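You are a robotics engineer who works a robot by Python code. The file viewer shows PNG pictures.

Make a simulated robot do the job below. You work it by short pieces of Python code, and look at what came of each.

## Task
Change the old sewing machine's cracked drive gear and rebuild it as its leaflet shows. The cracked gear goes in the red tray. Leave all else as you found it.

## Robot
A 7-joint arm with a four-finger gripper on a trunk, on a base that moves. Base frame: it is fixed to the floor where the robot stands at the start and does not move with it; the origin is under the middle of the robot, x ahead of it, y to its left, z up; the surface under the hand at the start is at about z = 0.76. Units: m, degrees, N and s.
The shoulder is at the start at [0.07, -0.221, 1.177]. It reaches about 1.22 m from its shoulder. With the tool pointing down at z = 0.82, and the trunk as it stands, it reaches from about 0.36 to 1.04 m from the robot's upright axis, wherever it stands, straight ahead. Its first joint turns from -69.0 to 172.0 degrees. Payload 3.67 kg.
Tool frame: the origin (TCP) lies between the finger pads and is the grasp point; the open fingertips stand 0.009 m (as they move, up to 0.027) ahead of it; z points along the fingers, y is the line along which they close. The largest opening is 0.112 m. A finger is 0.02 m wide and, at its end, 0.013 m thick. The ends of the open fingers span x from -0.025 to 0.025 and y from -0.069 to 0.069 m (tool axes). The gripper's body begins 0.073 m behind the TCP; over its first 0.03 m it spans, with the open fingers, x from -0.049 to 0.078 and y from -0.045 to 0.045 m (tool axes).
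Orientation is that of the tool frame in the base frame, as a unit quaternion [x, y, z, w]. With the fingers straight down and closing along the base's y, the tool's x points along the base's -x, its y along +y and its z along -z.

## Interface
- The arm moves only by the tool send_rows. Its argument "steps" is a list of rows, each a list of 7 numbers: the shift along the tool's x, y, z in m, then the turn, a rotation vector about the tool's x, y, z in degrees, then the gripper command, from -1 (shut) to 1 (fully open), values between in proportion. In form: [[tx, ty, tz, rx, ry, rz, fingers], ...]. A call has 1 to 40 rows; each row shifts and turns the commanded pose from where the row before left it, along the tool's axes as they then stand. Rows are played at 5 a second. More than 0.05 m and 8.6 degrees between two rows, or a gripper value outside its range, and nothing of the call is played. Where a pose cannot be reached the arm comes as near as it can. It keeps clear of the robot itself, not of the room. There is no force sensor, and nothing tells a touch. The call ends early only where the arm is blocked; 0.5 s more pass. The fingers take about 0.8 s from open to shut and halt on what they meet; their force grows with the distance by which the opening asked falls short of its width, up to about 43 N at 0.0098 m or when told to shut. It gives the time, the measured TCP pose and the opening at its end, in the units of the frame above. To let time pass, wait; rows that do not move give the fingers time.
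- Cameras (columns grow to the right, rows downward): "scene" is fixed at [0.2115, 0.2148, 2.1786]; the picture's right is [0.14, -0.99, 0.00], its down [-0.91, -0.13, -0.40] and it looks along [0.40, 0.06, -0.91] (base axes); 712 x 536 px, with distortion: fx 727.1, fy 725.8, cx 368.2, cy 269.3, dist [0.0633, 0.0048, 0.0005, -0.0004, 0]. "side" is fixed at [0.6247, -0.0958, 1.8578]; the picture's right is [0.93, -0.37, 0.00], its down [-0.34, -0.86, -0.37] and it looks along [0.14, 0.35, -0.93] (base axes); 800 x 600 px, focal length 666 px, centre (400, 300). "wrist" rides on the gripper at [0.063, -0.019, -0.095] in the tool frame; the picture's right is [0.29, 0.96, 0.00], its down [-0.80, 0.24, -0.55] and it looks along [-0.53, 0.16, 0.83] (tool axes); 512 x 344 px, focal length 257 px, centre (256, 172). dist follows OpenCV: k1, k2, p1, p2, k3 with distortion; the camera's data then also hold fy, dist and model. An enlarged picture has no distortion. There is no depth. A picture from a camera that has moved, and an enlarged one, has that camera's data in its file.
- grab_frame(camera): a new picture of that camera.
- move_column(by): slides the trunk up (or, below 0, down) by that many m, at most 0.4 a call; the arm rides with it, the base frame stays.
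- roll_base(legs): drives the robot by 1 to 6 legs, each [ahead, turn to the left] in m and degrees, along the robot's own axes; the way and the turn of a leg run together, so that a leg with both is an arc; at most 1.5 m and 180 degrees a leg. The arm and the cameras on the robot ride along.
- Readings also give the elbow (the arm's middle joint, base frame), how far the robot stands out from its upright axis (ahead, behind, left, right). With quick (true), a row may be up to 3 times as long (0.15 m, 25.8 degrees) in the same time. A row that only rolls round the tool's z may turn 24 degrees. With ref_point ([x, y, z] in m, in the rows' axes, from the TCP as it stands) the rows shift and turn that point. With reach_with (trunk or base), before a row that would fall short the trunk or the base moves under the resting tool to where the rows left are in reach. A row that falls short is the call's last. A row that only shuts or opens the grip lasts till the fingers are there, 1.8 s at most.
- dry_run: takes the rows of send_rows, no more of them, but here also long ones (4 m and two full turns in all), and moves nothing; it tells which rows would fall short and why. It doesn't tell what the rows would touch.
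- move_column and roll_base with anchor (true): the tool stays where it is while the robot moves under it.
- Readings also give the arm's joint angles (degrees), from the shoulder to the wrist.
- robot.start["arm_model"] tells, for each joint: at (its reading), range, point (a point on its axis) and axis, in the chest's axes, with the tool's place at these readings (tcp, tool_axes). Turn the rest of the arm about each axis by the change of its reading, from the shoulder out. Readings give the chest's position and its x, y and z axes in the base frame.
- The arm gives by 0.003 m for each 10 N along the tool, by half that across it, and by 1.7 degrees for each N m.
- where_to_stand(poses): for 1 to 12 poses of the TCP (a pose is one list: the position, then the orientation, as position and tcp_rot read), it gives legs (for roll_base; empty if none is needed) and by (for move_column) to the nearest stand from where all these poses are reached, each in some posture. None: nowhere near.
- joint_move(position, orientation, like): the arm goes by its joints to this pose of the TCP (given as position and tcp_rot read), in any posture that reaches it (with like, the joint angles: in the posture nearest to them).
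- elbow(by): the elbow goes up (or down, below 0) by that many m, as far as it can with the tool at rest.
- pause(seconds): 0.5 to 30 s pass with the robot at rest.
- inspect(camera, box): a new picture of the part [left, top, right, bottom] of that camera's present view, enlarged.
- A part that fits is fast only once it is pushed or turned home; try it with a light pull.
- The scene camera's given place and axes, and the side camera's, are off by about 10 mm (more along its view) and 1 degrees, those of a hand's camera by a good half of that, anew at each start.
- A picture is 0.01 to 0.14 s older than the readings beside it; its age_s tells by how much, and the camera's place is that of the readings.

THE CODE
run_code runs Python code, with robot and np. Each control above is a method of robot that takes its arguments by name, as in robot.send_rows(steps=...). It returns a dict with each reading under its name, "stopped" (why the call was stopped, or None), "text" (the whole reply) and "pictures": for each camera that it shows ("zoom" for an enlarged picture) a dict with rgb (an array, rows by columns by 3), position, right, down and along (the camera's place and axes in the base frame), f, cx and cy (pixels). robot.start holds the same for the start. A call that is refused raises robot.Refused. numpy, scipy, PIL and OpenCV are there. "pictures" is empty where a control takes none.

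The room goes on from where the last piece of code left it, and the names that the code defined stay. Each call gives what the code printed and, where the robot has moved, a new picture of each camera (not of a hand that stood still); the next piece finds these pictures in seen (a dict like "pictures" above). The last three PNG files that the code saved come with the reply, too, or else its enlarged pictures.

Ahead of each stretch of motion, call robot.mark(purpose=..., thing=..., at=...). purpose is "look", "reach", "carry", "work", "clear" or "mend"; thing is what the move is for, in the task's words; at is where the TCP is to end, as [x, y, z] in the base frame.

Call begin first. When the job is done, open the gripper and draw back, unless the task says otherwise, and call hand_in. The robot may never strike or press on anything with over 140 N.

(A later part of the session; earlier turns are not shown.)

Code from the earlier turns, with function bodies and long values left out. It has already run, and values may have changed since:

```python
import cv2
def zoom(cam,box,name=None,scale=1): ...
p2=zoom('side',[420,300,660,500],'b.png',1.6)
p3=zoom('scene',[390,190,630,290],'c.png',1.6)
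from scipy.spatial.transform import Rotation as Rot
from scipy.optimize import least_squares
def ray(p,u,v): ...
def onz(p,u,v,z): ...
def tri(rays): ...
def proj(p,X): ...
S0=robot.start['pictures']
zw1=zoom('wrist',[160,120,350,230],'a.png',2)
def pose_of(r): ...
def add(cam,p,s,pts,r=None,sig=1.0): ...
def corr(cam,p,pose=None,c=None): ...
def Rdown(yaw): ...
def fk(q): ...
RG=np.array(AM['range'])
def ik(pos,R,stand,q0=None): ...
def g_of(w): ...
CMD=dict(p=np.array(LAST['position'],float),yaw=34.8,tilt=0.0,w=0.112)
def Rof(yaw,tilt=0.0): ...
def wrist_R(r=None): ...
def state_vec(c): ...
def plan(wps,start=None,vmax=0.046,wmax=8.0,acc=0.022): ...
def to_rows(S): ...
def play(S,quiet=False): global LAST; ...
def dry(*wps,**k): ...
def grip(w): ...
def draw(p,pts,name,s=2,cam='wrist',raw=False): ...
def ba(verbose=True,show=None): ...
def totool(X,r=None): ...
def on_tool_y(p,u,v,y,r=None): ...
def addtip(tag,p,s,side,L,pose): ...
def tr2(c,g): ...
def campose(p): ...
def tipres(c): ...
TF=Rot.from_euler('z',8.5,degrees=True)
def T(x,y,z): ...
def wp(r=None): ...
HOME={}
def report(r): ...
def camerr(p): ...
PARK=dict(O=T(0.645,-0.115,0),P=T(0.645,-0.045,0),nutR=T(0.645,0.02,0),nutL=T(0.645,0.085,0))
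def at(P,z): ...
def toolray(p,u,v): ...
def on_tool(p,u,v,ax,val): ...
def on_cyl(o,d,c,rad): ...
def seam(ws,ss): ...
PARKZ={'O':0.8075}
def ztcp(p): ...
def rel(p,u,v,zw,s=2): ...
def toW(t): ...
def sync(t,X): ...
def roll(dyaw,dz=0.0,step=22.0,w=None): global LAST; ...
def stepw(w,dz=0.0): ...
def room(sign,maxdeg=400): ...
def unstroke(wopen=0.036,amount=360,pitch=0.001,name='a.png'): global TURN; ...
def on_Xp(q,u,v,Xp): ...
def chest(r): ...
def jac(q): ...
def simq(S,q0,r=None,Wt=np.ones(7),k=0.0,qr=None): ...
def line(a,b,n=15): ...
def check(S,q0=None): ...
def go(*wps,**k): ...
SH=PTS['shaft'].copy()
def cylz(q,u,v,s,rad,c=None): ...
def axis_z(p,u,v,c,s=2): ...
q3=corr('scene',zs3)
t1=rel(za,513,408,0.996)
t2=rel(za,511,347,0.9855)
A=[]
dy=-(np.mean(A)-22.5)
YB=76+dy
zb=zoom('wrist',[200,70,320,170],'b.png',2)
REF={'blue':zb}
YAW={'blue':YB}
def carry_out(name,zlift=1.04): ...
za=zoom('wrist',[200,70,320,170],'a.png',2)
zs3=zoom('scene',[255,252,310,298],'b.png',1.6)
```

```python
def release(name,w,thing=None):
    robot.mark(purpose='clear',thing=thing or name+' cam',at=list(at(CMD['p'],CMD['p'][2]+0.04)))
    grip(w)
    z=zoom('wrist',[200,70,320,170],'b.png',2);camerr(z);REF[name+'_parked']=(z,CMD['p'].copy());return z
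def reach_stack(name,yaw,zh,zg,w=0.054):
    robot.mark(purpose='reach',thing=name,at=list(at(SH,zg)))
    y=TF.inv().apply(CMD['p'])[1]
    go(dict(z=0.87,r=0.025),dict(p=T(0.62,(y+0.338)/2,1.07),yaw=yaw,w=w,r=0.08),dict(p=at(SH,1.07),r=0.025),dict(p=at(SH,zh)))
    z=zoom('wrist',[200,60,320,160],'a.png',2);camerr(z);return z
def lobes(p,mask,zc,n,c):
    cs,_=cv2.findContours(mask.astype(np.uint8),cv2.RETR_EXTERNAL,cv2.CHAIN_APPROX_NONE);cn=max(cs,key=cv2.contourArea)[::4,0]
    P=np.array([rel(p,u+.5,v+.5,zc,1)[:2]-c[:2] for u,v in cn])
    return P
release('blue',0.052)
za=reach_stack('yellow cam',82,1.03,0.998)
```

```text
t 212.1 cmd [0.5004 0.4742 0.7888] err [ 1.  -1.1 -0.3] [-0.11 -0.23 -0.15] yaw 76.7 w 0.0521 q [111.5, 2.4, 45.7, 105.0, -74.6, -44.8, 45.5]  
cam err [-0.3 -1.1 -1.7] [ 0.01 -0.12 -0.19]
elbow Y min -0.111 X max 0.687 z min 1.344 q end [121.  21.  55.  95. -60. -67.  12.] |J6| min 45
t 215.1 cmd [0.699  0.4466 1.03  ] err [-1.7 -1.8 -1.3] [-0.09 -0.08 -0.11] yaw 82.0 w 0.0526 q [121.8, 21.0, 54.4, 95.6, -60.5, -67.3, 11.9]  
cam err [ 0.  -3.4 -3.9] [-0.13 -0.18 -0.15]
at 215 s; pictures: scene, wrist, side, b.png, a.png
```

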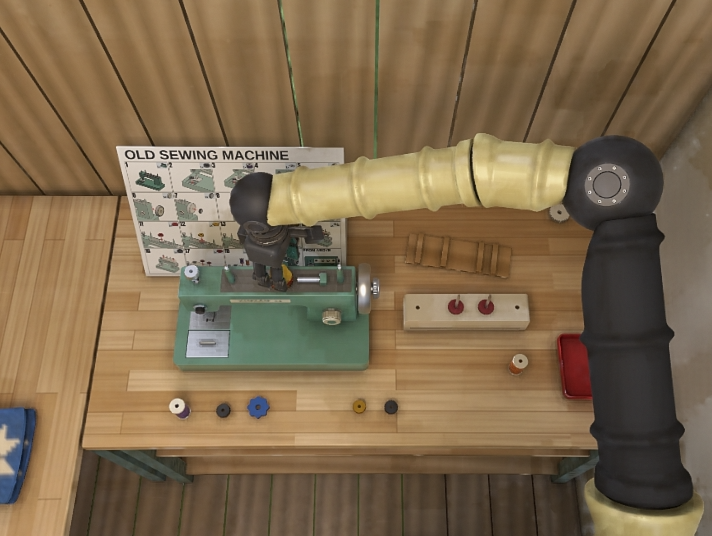

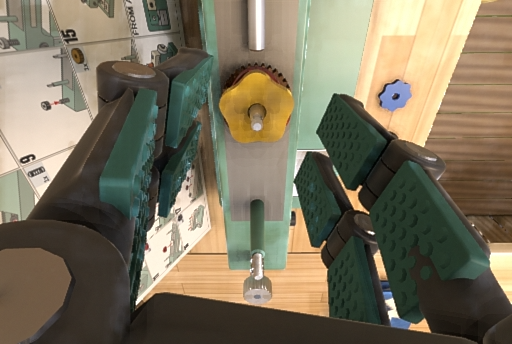

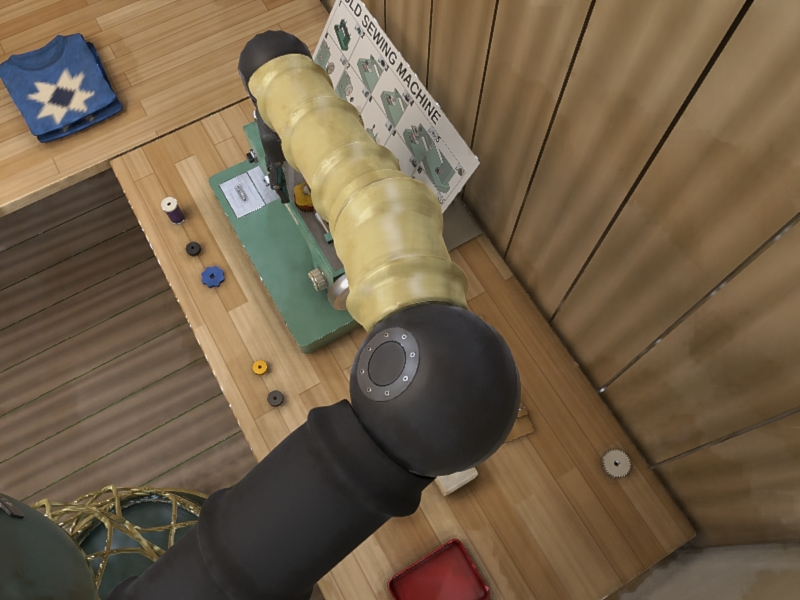

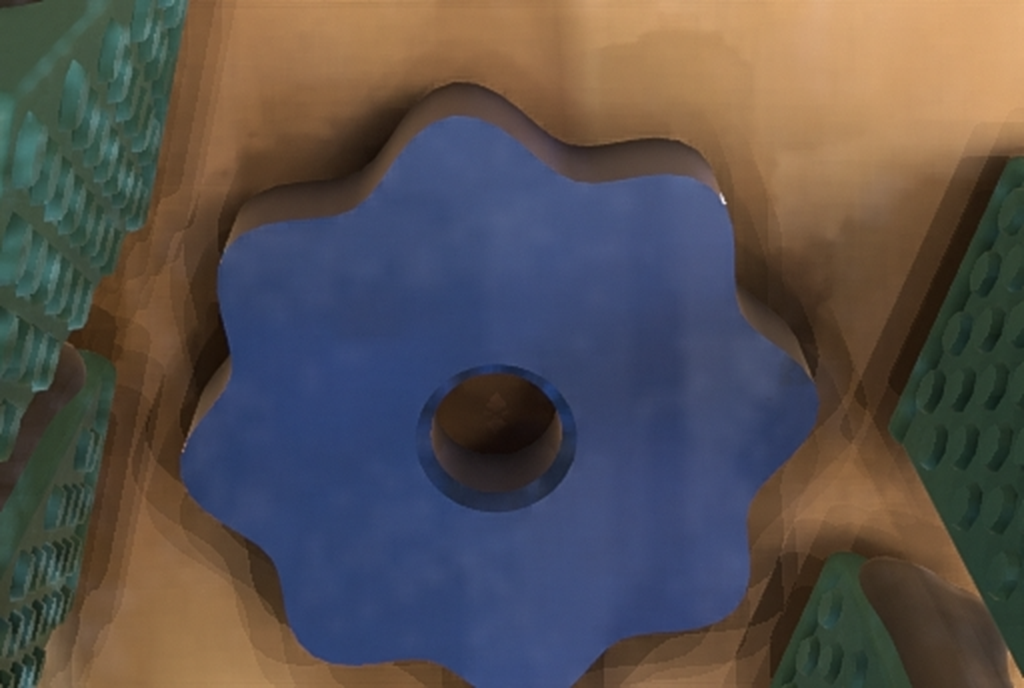

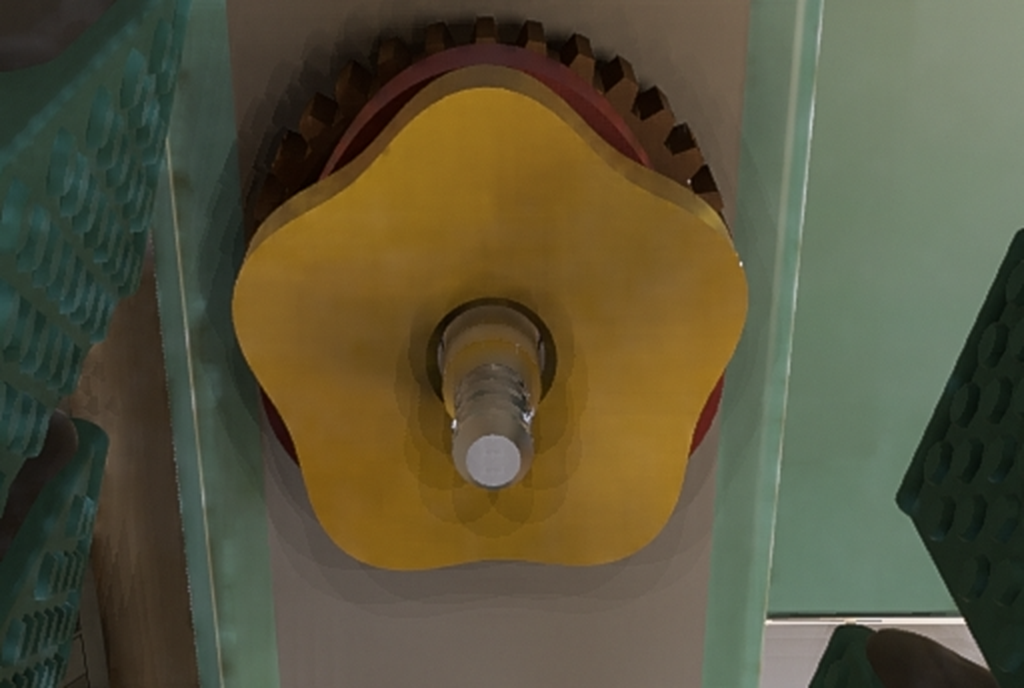

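```python
t1=rel(za,493,461,0.996);t2=rel(za,491,359,0.9775);print(t1,t2,ztcp(za))
pts=[(487,88),(420,118),(350,185),(270,235),(232,308),(262,385),(300,475),(340,545),(400,570),(495,560),(590,566),(665,525),(692,450),(725,365),(748,295),(700,215),(630,180),(555,113)]
P=np.array([rel(za,u,v,0.9775)[:2] for u,v in pts])
def fitcam(P,n,c0):
    best=None
    for ph in np.linspace(0,2*np.pi/n,6,endpoint=False):
        def f(x):
            d=P-x[:2];return np.hypot(*d.T)-x[2]-x[3]*np.cos(n*(np.arctan2(d[:,1],d[:,0])-x[4]))
        s=least_squares(f,[c0[0],c0[1],.019,.002,ph],x_scale=[.001]*4+[.1])
        if s.x[3]>0 and (best is None or s.cost<best.cost):best=s
    x=best.x;print('centre',x[:2],'r0,a',x[2:4],'phase',np.degrees(x[4])%(360/n),'rms',np.std(best.fun));return x
x=fitcam(P,5,t2)
def support(x,n,ph):
    th=np.linspace(0,2*np.pi,1440);r=x[2]+x[3]*np.cos(n*(th-ph));X=r*np.cos(th);Y=r*np.sin(th)
    return [round(float((s*Y[(X*k>0.005)]).max()),4) for s in (1,-1) for k in (1,-1)]
print(support(x,5,x[4]))
```

```text
[-0.0026 -0.0002  0.0321] [-0.0018 -0.0004  0.0506] 1.028105923839057
centre [-0.002  -0.0003] r0,a [0.0195 0.0016] phase 54.20795219973833 rms 0.0001191300304825042
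[0.0187, 0.0186, 0.0194, 0.0193]
at 215 s; pictures: none, as the robot has not moved
```

```python
sync((t1+np.r_[x[:2],0])/2,SH);CMD['p'][2]-=0.0014
HOME['yellow']=at(SH-toW([0,0.00035,0]),0.9982);YAW['yellow']=82.0
go(dict(p=HOME['yellow'],w=0.05,v=0.015))
grip(0.032)
zb=zoom('wrist',[200,70,320,170],'a.png',2);camerr(zb);REF['yellow']=zb
```

```text
sync shift mm [-0.5 -2.2  0. ]
elbow Y min -0.109 X max 0.693 z min 1.405 q end [120.  20.  54.  95. -62. -65.  12.] |J6| min 65
t 216.2 cmd [0.6994 0.4465 0.9982] err [ 0.5  0.6 -0.4] [-0.09 -0.08 -0.11] yaw 82.0 w 0.0493 q [119.8, 20.4, 53.6, 95.3, -61.9, -65.5, 12.4]  
t 216.7 cmd [0.6994 0.4465 0.9982] err [ 0.1  0.6 -0.3] [-0.16  0.01 -0.11] yaw 82.0 w 0.0394 q [119.8, 20.5, 53.6, 95.3, -61.9, -65.5, 12.4]  
cam err [ 0.4  0.5 -1.1] [-0.14  0.11 -0.06]
at 217 s; pictures: scene, wrist, side, a.png
```

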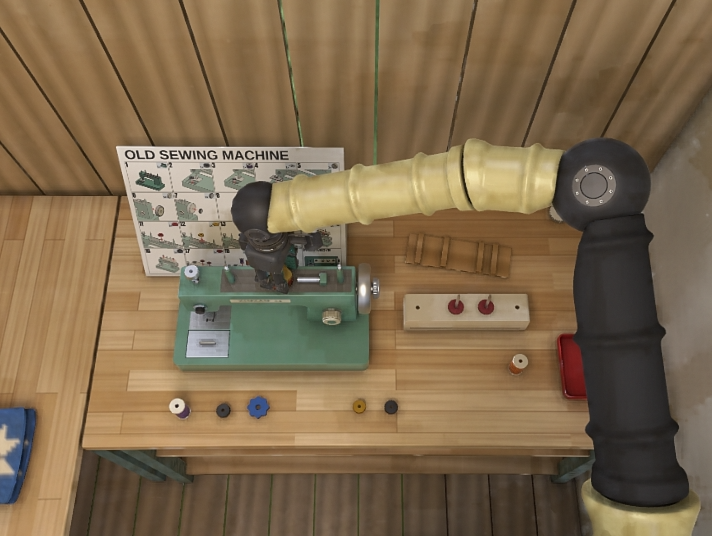

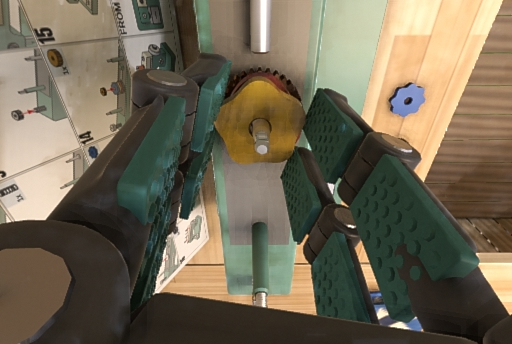

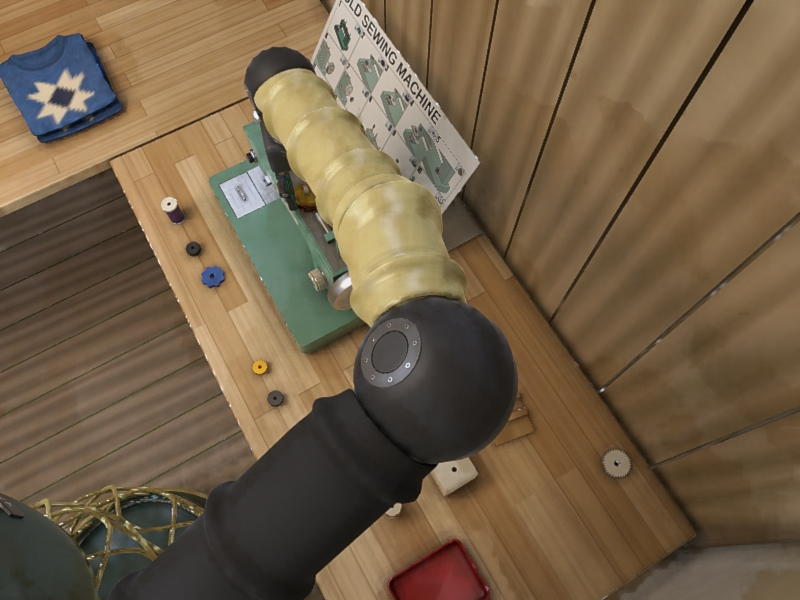

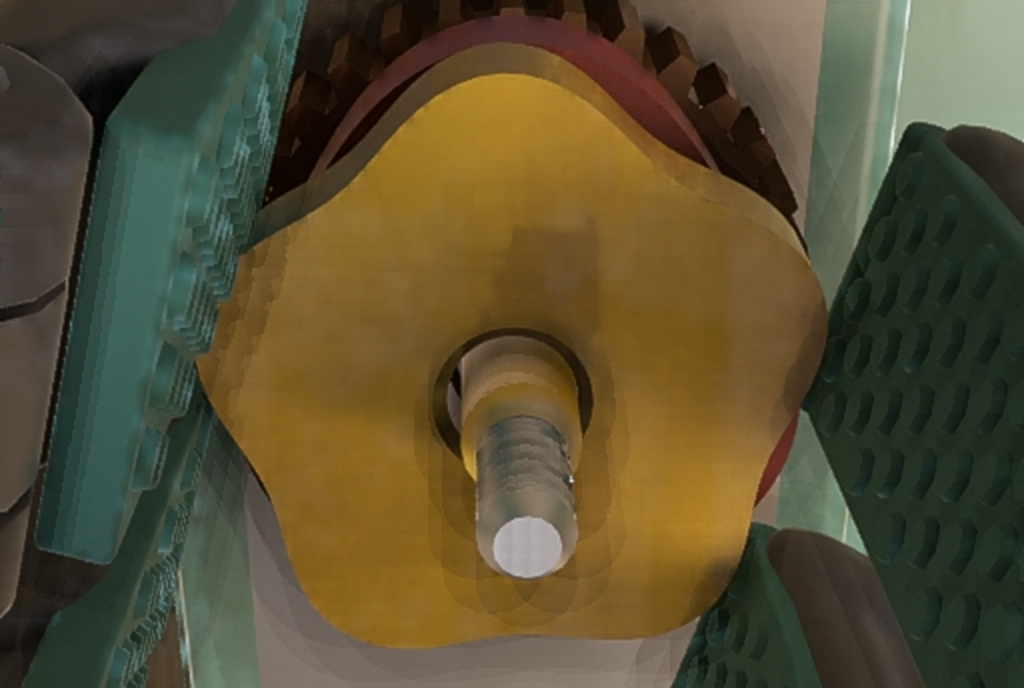

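```python
PARKZ['yellow']=0.7888
carry_out('yellow')
za=zoom('wrist',[200,70,320,170],'a.png',1.5);camerr(za)
zs3=zoom('scene',[255,252,310,298],'b.png',1.2)
```

```text
elbow Y min -0.115 X max 0.693 z min 1.364 q end [114.   8.  44. 113. -79. -44.  43.] |J6| min 44
t 220.1 cmd [0.51   0.4099 0.7888] err [1.8 0.5 0.5] [-0.25 -0.06 -0.11] yaw 82.0 w 0.0394 q [112.9, 8.0, 44.1, 112.6, -80.2, -43.8, 43.7]  
cam err [ 2.1  0.2 -0.6] [-0.2  -0.09 -0.18]
at 220 s; pictures: scene, wrist, side, a.png, b.png
```

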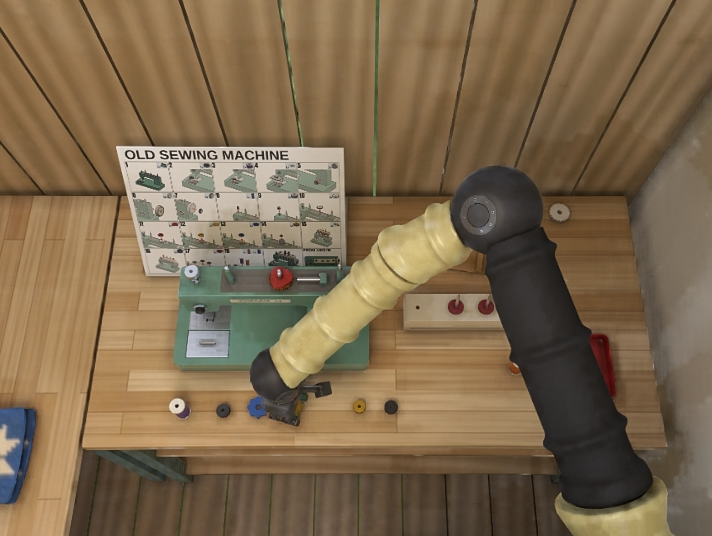

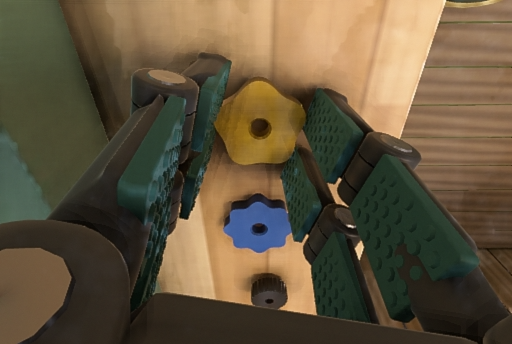

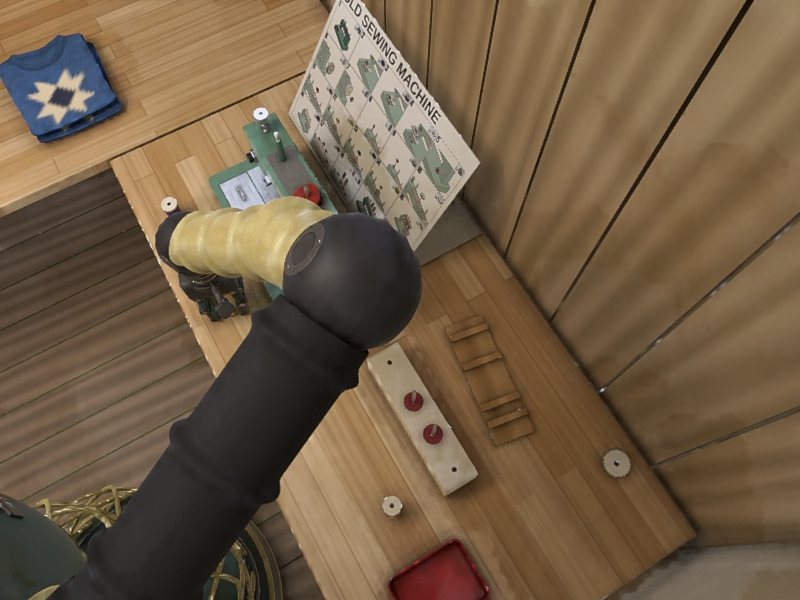

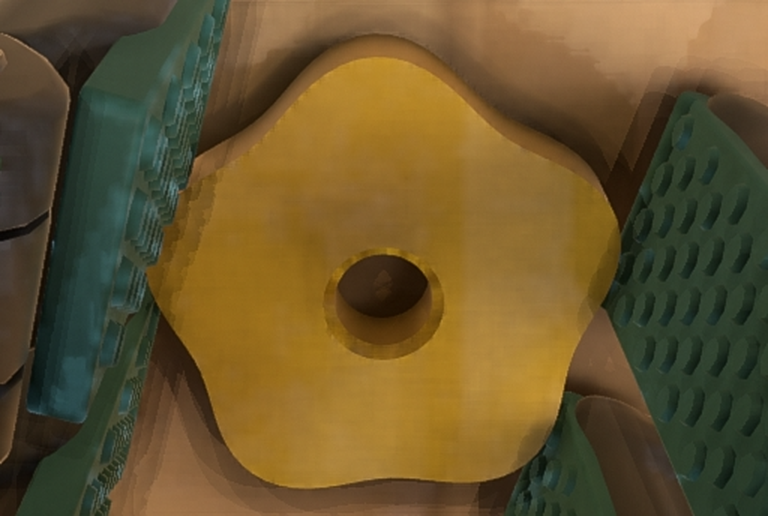

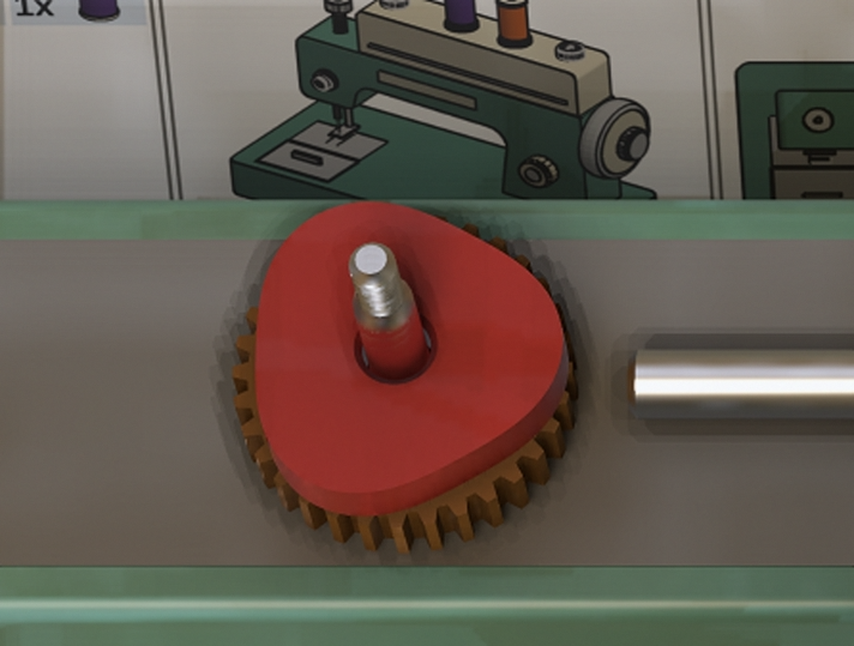

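```python
print(on_tool(REF['blue'],504/2,428/2,2,0.0205),on_tool(REF['yellow'],513/2,400/2,2,0.0205))
release('yellow',0.052)
za=reach_stack('red cam',70,1.024,0.99)
import os;os.remove('b.png')
```

```text
[-0.     -0.0003  0.0205] [ 0.0021 -0.0003  0.0205]
t 220.6 cmd [0.51   0.4099 0.7888] err [1.9 0.3 0.1] [-0.25 -0.06 -0.11] yaw 82.0 w 0.0519 q [112.9, 8.0, 44.1, 112.6, -80.2, -43.8, 43.6]  
cam err [ 2.2  0.1 -1.1] [-0.25 -0.11 -0.16]
elbow Y min -0.111 X max 0.686 z min 1.354 q end [123.  20.  53.  95. -59. -66.  23.] |J6| min 44
t 223.5 cmd [0.699  0.4466 1.024 ] err [ 1.5 -0.1  1.9] [ 0.07 -0.09 -0.04] yaw 70.0 w 0.0538 q [122.4, 20.0, 52.7, 94.9, -59.0, -66.0, 22.7]  
cam err [3.1 1.8 0.3] [ 0.01 -0.04  0.04]
at 223 s; pictures: scene, wrist, side, a.png
```

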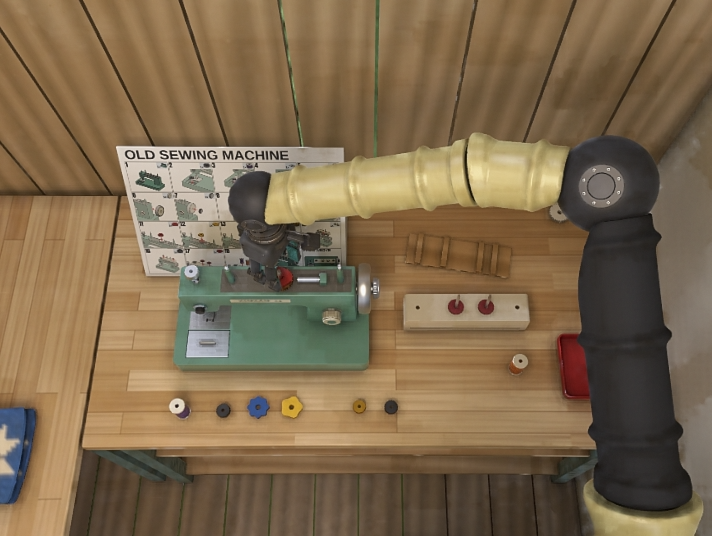

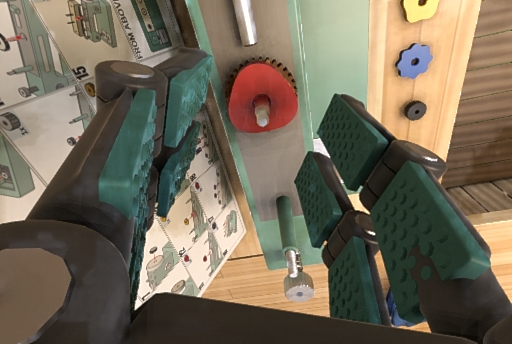

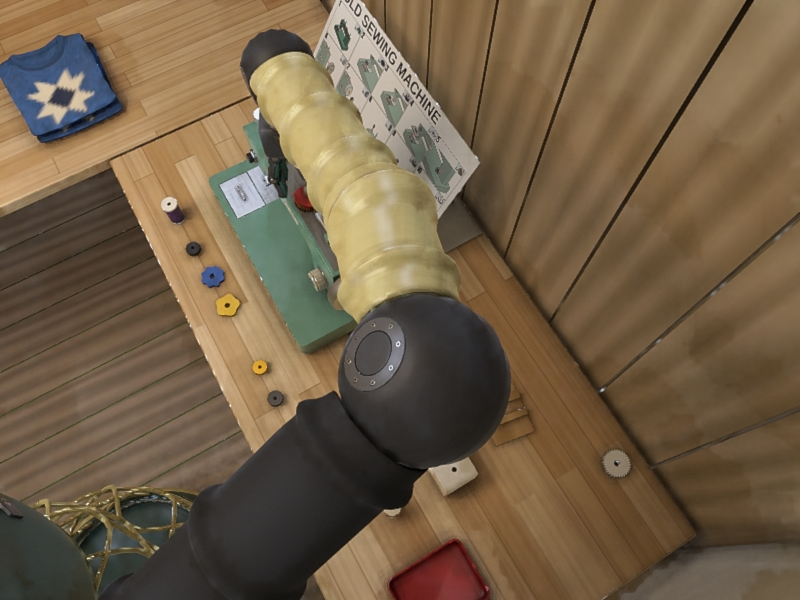

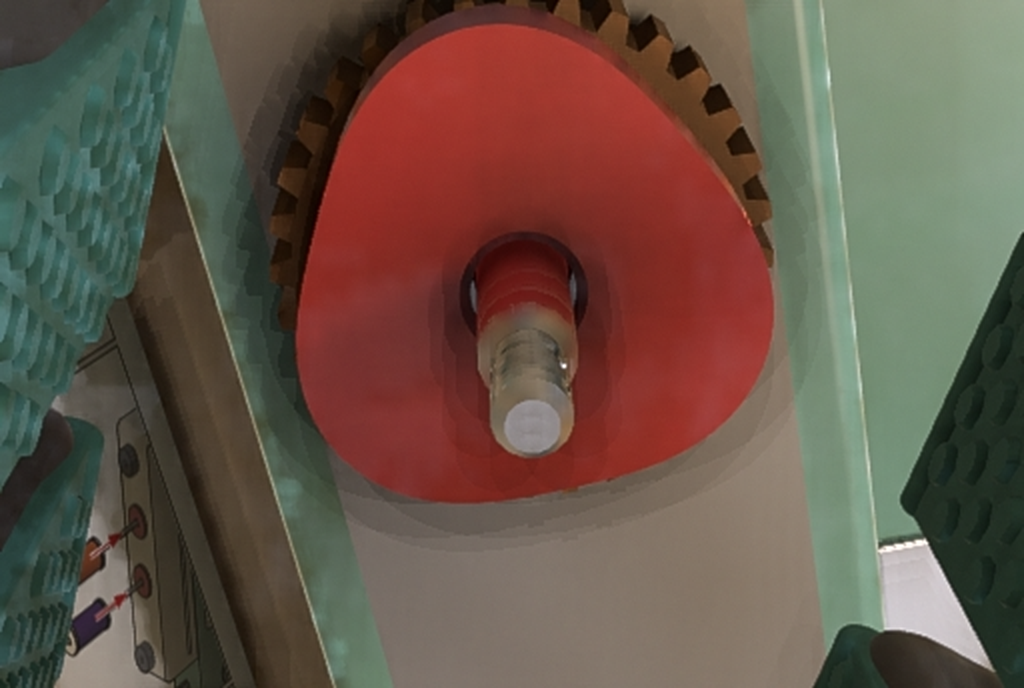

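```python
t1=rel(za,532,427,0.996);t2=rel(za,524,294,0.9695);print(t1,t2,ztcp(za))
pts=[(505,24),(420,47),(360,110),(320,215),(297,340),(320,432),(400,494),(470,503),(600,481),(700,440),(760,375),(773,300),(745,222),(690,145),(625,75),(570,38)]
P=np.array([rel(za,u,v,0.9695)[:2] for u,v in pts]);x=fitcam(P,3,t2)
dph=(np.degrees(x[4])-90+30)%60-30;print('phase err',dph)
sp=support(x,3,x[4]-np.radians(dph));print(sp)
oy=-(max(sp[:2])-max(sp[2:]))/2;print(oy)
sync((t1+np.r_[x[:2],0])/2,SH);CMD['p'][2]+=0.0006
YAW['red']=70-dph
CMD_y=CMD['yaw'];HOME['red']=at(SH-Rof(YAW['red']).apply([0,oy,0]),0.9903)
go(dict(p=HOME['red'],yaw=YAW['red'],w=0.05,v=0.015))
grip(0.032)
zb=zoom('wrist',[200,70,320,170],'a.png',2);camerr(zb);REF['red']=zb
```

```text
[0.0021 0.0012 0.0286] [0.0027 0.0012 0.0551] 1.024572893956287
centre [0.0026 0.0012] r0,a [0.0193 0.0018] phase 91.01062196487015 rms 5.99402449846419e-05
phase err 1.010621964870154
[0.02, 0.02, 0.0174, 0.0174]
-0.0013000000000000008
sync shift mm [1.9 1.8 0. ]
elbow Y min -0.101 X max 0.689 z min 1.412 q end [121.  19.  51.  96. -61. -63.  25.] |J6| min 63
t 225.2 cmd [0.6978 0.447  0.9903] err [-0.6 -0.5  0.7] [-0.16  0.03  0.23] yaw 69.0 w 0.0497 q [120.8, 19.4, 51.4, 95.7, -60.4, -63.4, 24.6]  
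t 225.7 cmd [0.6978 0.447  0.9903] err [ 0.8  0.4 -0.1] [-0.16  0.03  0.07] yaw 69.0 w 0.0391 q [120.8, 19.4, 51.3, 95.7, -60.5, -63.4, 24.6]  
cam err [ 1.3 -1.4  0. ] [-0.13  0.04  0.06]
at 226 s; pictures: scene, wrist, side, a.png
```

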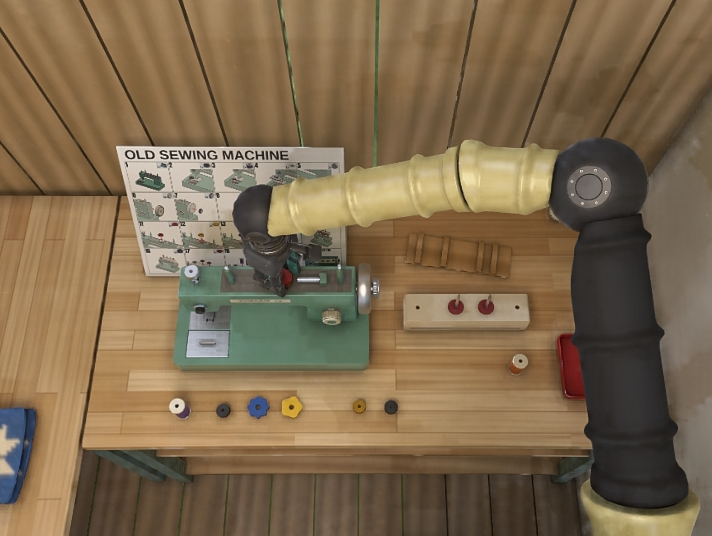

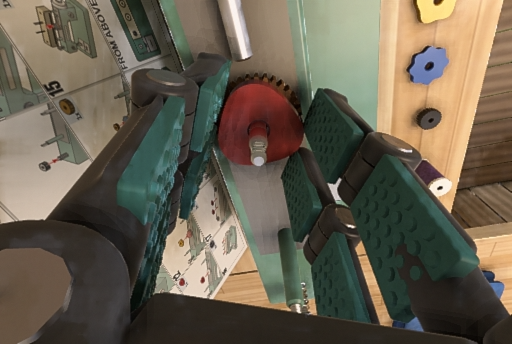

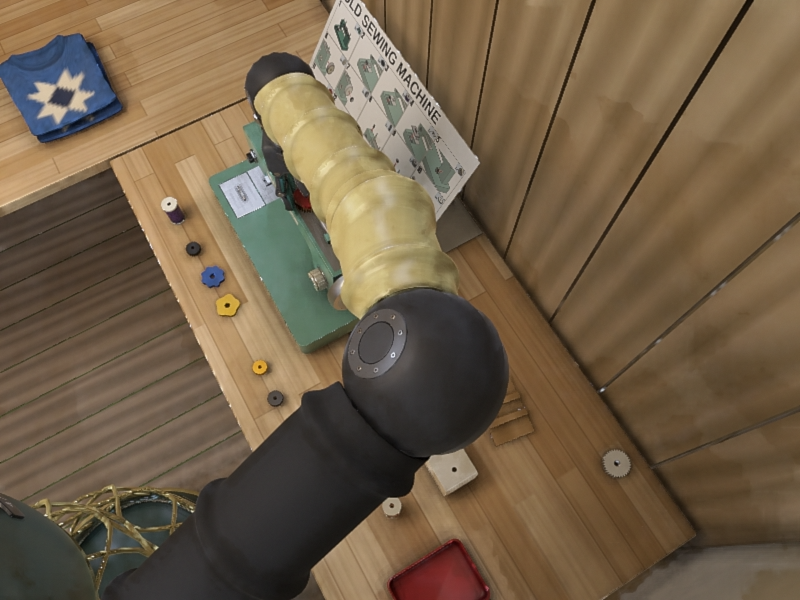

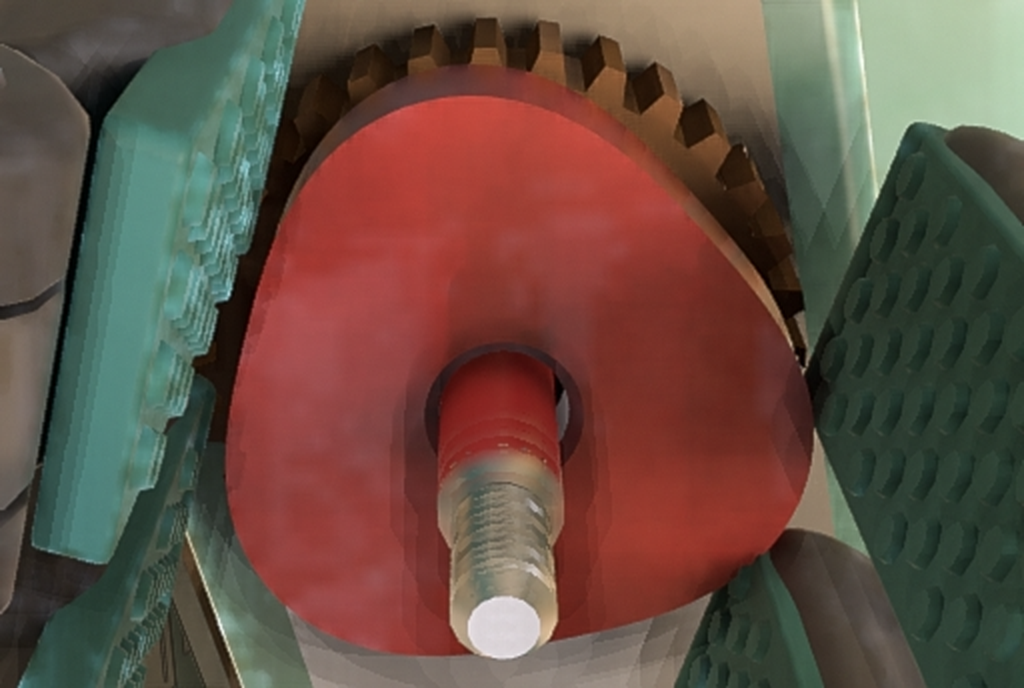

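```python
PARKZ['red']=0.789
HOME['red']=at(SH,0.9903)
robot.mark(purpose='carry',thing='red cam',at=list(at(PARK['red'],0.789)))
go(dict(p=at(SH,0.992),v=0.004),dict(z=1.005,v=0.008),dict(z=1.03,v=0.02),dict(z=1.065,r=0.02),dict(p=at(PARK['red'],1.04),r=0.09),dict(p=at(PARK['red'],0.812)),dict(z=PARKZ['red'],v=0.012))
za=zoom('wrist',[200,70,320,170],'a.png',1.2);camerr(za)
zs3=zoom('scene',[255,252,310,298],'b.png',1.4)
zg1=zoom('scene',[530,180,590,235],'c.png',1.4)
```

```text
elbow Y min -0.142 X max 0.689 z min 1.382 q end [117.  11.  39. 120. -84. -39.  60.] |J6| min 39
t 229.4 cmd [0.5196 0.3456 0.789 ] err [-2.4  1.7  2.6] [ 0.06 -0.09 -0.08] yaw 69.0 w 0.0391 q [116.1, 11.5, 39.6, 120.0, -85.2, -40.0, 60.4]  
cam err [-1.6  0.8  1.4] [ 0.02 -0.08 -0.27]
at 229 s; pictures: scene, wrist, side, a.png, b.png, c.png
```

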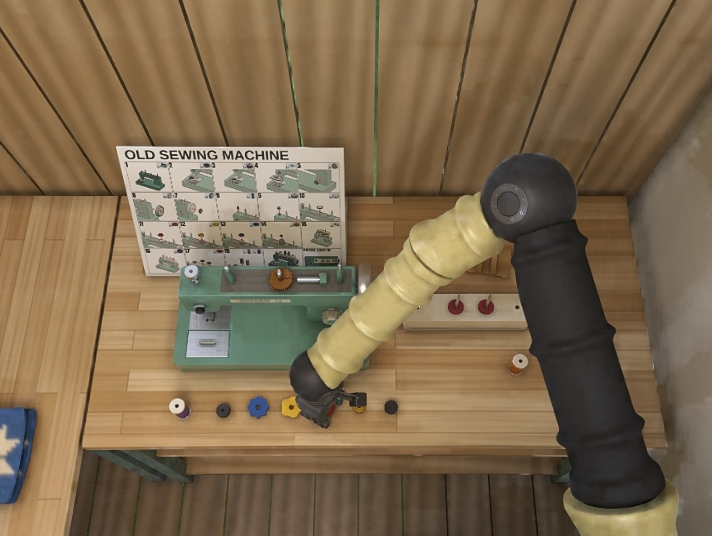

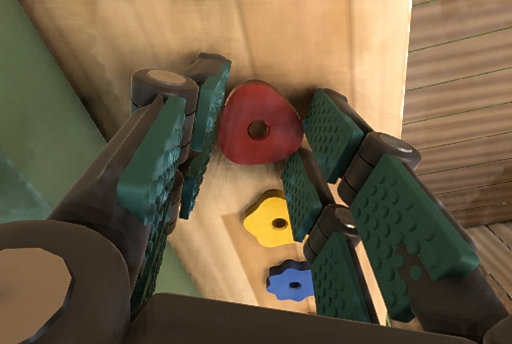

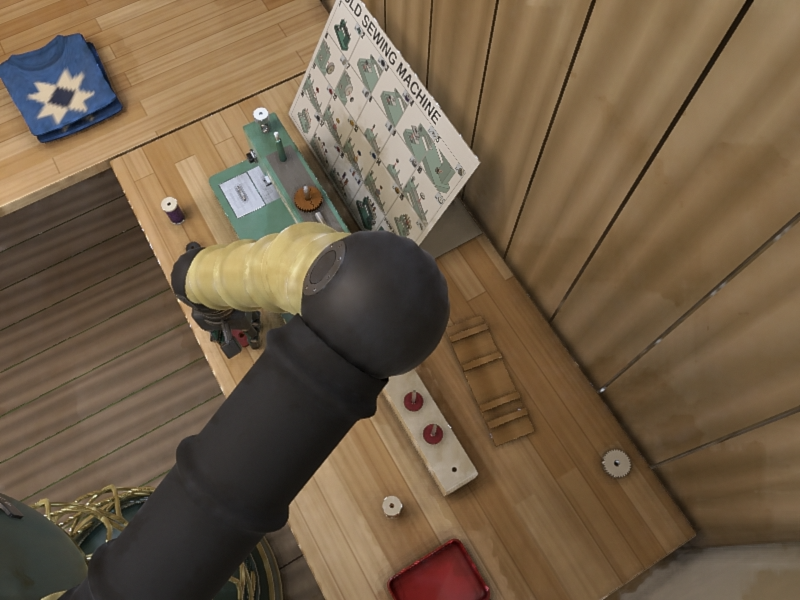

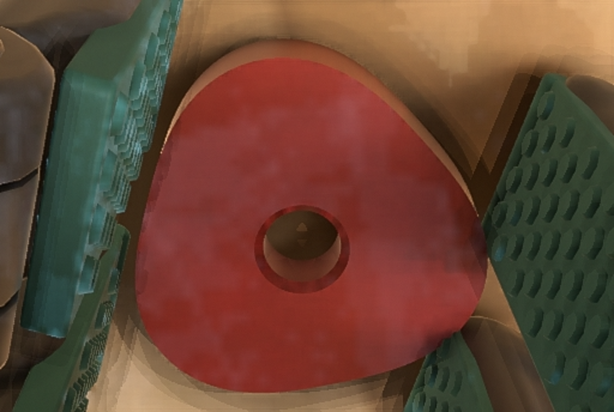

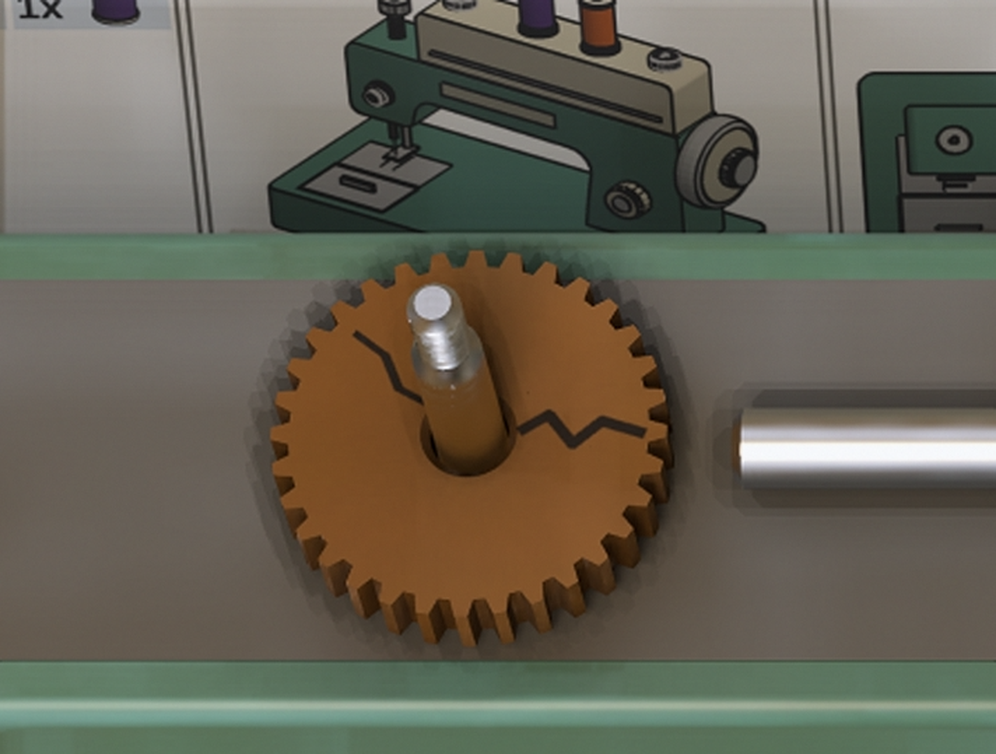

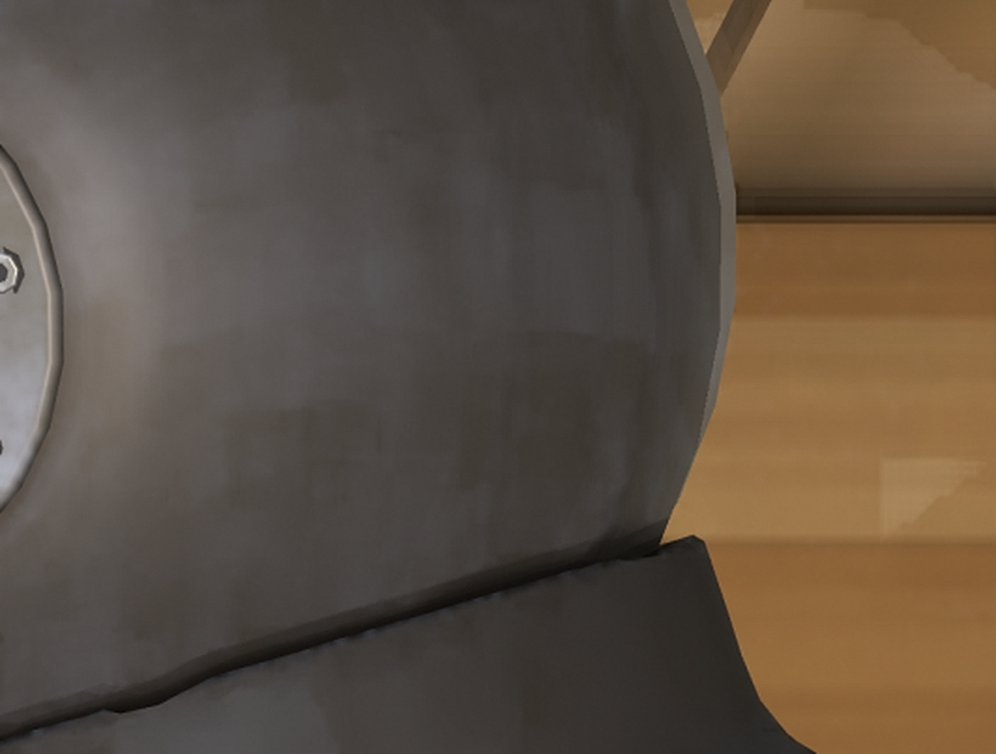

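```python
def vline(obs):
    A=[];b=[]
    for cam,p,s,uvs in obs:
        for u,v in uvs:
            o,d=ray(corr(cam,p),u/s,v/s);n=np.array([-d[1],d[0]]);n/=np.linalg.norm(n);A.append(n);b.append(n@o[:2])
    X=np.linalg.lstsq(np.array(A),np.array(b),rcond=None)[0];return TF.inv().apply(np.r_[X,0])[:2],np.round((np.array(A)@X-b)*1000,1)
print(vline([('scene',p3,1.6,[(237,215),(277,0)]),('side',p2,1.6,[(686,108),(752,0)]),('wrist',zw1,2,[(672,572),(685,688)])]))
print(vline([('scene',p3,1.6,[(550,215),(625,0)]),('side',p2,1.6,[(922,443),(1280,128)]),('wrist',zw1,2,[(378,543),(366,688)])]))
print(vline([('scene',p3,1.6,[(863,215),(975,0)]),('side',p2,1.6,[(1178,803),(1280,762)]),('wrist',zw1,2,[(78,515),(14,688)])]))
GE=onz(corr('scene',p3),807/1.6,298/1.6,0.770);GE2=onz(corr('side',p2),1009/1.6,783/1.6,0.770)
print('gear',TF.inv().apply(GE),TF.inv().apply(GE2),'table back',TF.inv().apply(onz(corr('scene',p3),807/1.6,222/1.6,0.76)))
sc=corr('scene',S0['scene'])
for uv in ((558,335),(608,334),(615,397),(563,398)):print('tray',TF.inv().apply(onz(sc,*uv,0.78)))
GE=(GE+GE2)/2
TR=T(0.648,-0.252,0)
st=dict(p=at(SH,0.98),yaw=75,tilt=0,w=0.036);q0=[121,19.4,51.3,95.7,-60.5,-63.4,18.6]
for y in (8.5,-30,-81.5):
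    S=plan([dict(z=1.07,r=0.02),dict(p=T(0.68,0.15,1.04),yaw=(75+y)/2,r=0.1),dict(p=at(TR,0.90),yaw=y,r=0.06),dict(z=0.80)],start=st)
    o=check(S,q0);print(y,o[-1,7:])
```

```text
(array([1.0464, 0.0192]), array([ 0.1, -0.2,  0.1, -0.6, -0.4,  1.1]))
(array([ 1.0461, -0.1268]), array([ 0.2, -0.4,  0.6, -1. ,  1.3, -0.7]))
(array([ 1.0447, -0.2725]), array([ 0.1, -0.1,  0.2, -0.2,  0.6, -0.7]))
gear [ 0.9923 -0.2367  0.77  ] [ 0.9932 -0.2375  0.77  ] table back [ 1.0374 -0.2441  0.76  ]
tray [ 0.7085 -0.2003  0.78  ]
tray [ 0.7106 -0.2998  0.78  ]
tray [ 0.5831 -0.2952  0.78  ]
tray [ 0.5809 -0.1955  0.78  ]
elbow Y min -0.562 X max 0.690 z min 1.359 q end [164.  58. -26. 135. -96. -38.  71.] |J6| min 38
8.5 [ 0.5195 -0.5166  1.4185]
elbow Y min -0.510 X max 0.690 z min 1.408 q end [163.  57. -26. 135. -96. -37. 110.] |J6| min 37
-30 [ 0.5232 -0.5096  1.4243]
elbow Y min -0.400 X max 0.690 z min 1.408 q end [148.  36. -27. 135. -92. -12. 166.] |J6| min 12
-81.5 [ 0.589  -0.3374  1.5074]
at 229 s; pictures: none, as the robot has not moved
```

```python
def elbow_sim(q0,by):
    q=np.array(q0,float);p0_,M0,_=fk(q);z0=fk(q)[2][3][2];last=-9
    for it in range(400):
        p,M,J=jac(q);n=np.linalg.svd(J)[2][-1]
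        e=np.r_[p0_-p,Rot.from_matrix(M0@M.T).as_rotvec()]
        z=fk(q)[2][3][2]
        if z-z0>=by or z<last-1e-6:break
        last=z
        if fk(q+n*0.1)[2][3][2]<z:n=-n
        q=q+n*1.0+np.degrees(np.linalg.pinv(J)@e)
        if (q<RG[:,0]).any() or (q>RG[:,1]).any():break
    return q,z-z0
TR=T(0.646,-0.248,0)
qg=simq(line(np.r_[SH[:2],0.99,69],np.r_[SH[:2],1.05,98.5],5),[120.8,19.4,51.3,95.7,-60.5,-63.4,24.6])[-1,:7]
st=dict(p=at(SH,1.05),yaw=98.5,tilt=0,w=0.036)
qe,dz=elbow_sim(qg,0.3);print(qe.round(),dz)
for y in (98.5,-81.5):
  for zmid in (1.04,):
    S=plan([dict(p=T(0.68,0.15,zmid),yaw=(98.5+y)/2,r=0.1),dict(p=at(TR,0.88),yaw=y,r=0.06),dict(z=0.795)],start=st)
    o=check(S,qe);print(y,o[-1,7:])
    S2=plan([dict(z=0.90,r=0.03),dict(p=at(GE,0.90)-T(0.02,0,0),yaw=8.5,tilt=-8,r=0.05),dict(p=at(GE,0.79))],start=dict(p=at(TR,0.795),yaw=y,tilt=0,w=0.05))
    o=check(S2,o[-1,:7]);print(o[-1,7:])
```

```text
[144. -10.  14.  95.  -1. -48. -46.] 0.15143113581339676
elbow Y min -0.238 X max 0.618 z min 1.513 q end [141.  26. -29. 135. -28.   1. -74.] |J6| min 1
98.5 [ 0.6183 -0.2381  1.5129]
elbow Y min -0.268 X max 0.690 z min 1.418 q end [125.  23. -23.  91.  18. -23. -20.] |J6| min 3
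[ 0.6898 -0.1701  1.4182]
elbow Y min -0.278 X max 0.622 z min 1.496 q end [141.  31. -27. 134.  60.   5.  17.] |J6| min 5
-81.5 [ 0.622  -0.2779  1.4964]
elbow Y min -0.278 X max 0.691 z min 1.415 q end [124.  21. -25.  91.  26. -24. -26.] |J6| min 5
[ 0.6913 -0.1507  1.4155]
at 229 s; pictures: none, as the robot has not moved
```

```python
release('red',0.052);os.remove('b.png')
za=reach_stack('cracked drive gear',98.5,1.02,0.98,w=0.056)
LAST=robot.elbow(by=0.15);report(LAST);print(TF.inv().apply(LAST['elbow']))
za=zoom('wrist',[200,50,320,150],'a.png',2);camerr(za)
```

```text
t 229.9 cmd [0.5196 0.3456 0.789 ] err [-1.6 -0.3  1.5] [ 0.16 -0.03 -0.08] yaw 69.0 w 0.0527 q [116.2, 11.6, 39.6, 120.1, -85.1, -40.0, 60.3]  
cam err [-0.9  1.3  3.3] [ 0.1  -0.05 -0.24]
elbow Y min -0.137 X max 0.691 z min 1.376 q end [121.  21.  55.  95. -61. -67.  -4.] |J6| min 40
t 232.9 cmd [0.699  0.4466 1.02  ] err [-2.4  0.4  1.6] [-0.16 -0.01  0.01] yaw 98.5 w 0.0552 q [120.2, 21.3, 55.9, 95.3, -62.0, -68.2, -3.7]  
cam err [-2.   0.5  1.7] [-0.21  0.05 -0.1 ]
t 235.1 cmd [0.699  0.4466 1.02  ] err [-0.   0.7  1.1] [-0.   -0.    0.01] yaw 98.5 w 0.0552 q [140.7, -6.5, 17.6, 95.3, -8.9, -45.7, -39.8]  
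[0.5161 0.0587 1.5552]
cam err [-0.9  1.1  0.9] [-0.06  0.07 -0.23]
at 235 s; pictures: scene, wrist, side, a.png
```

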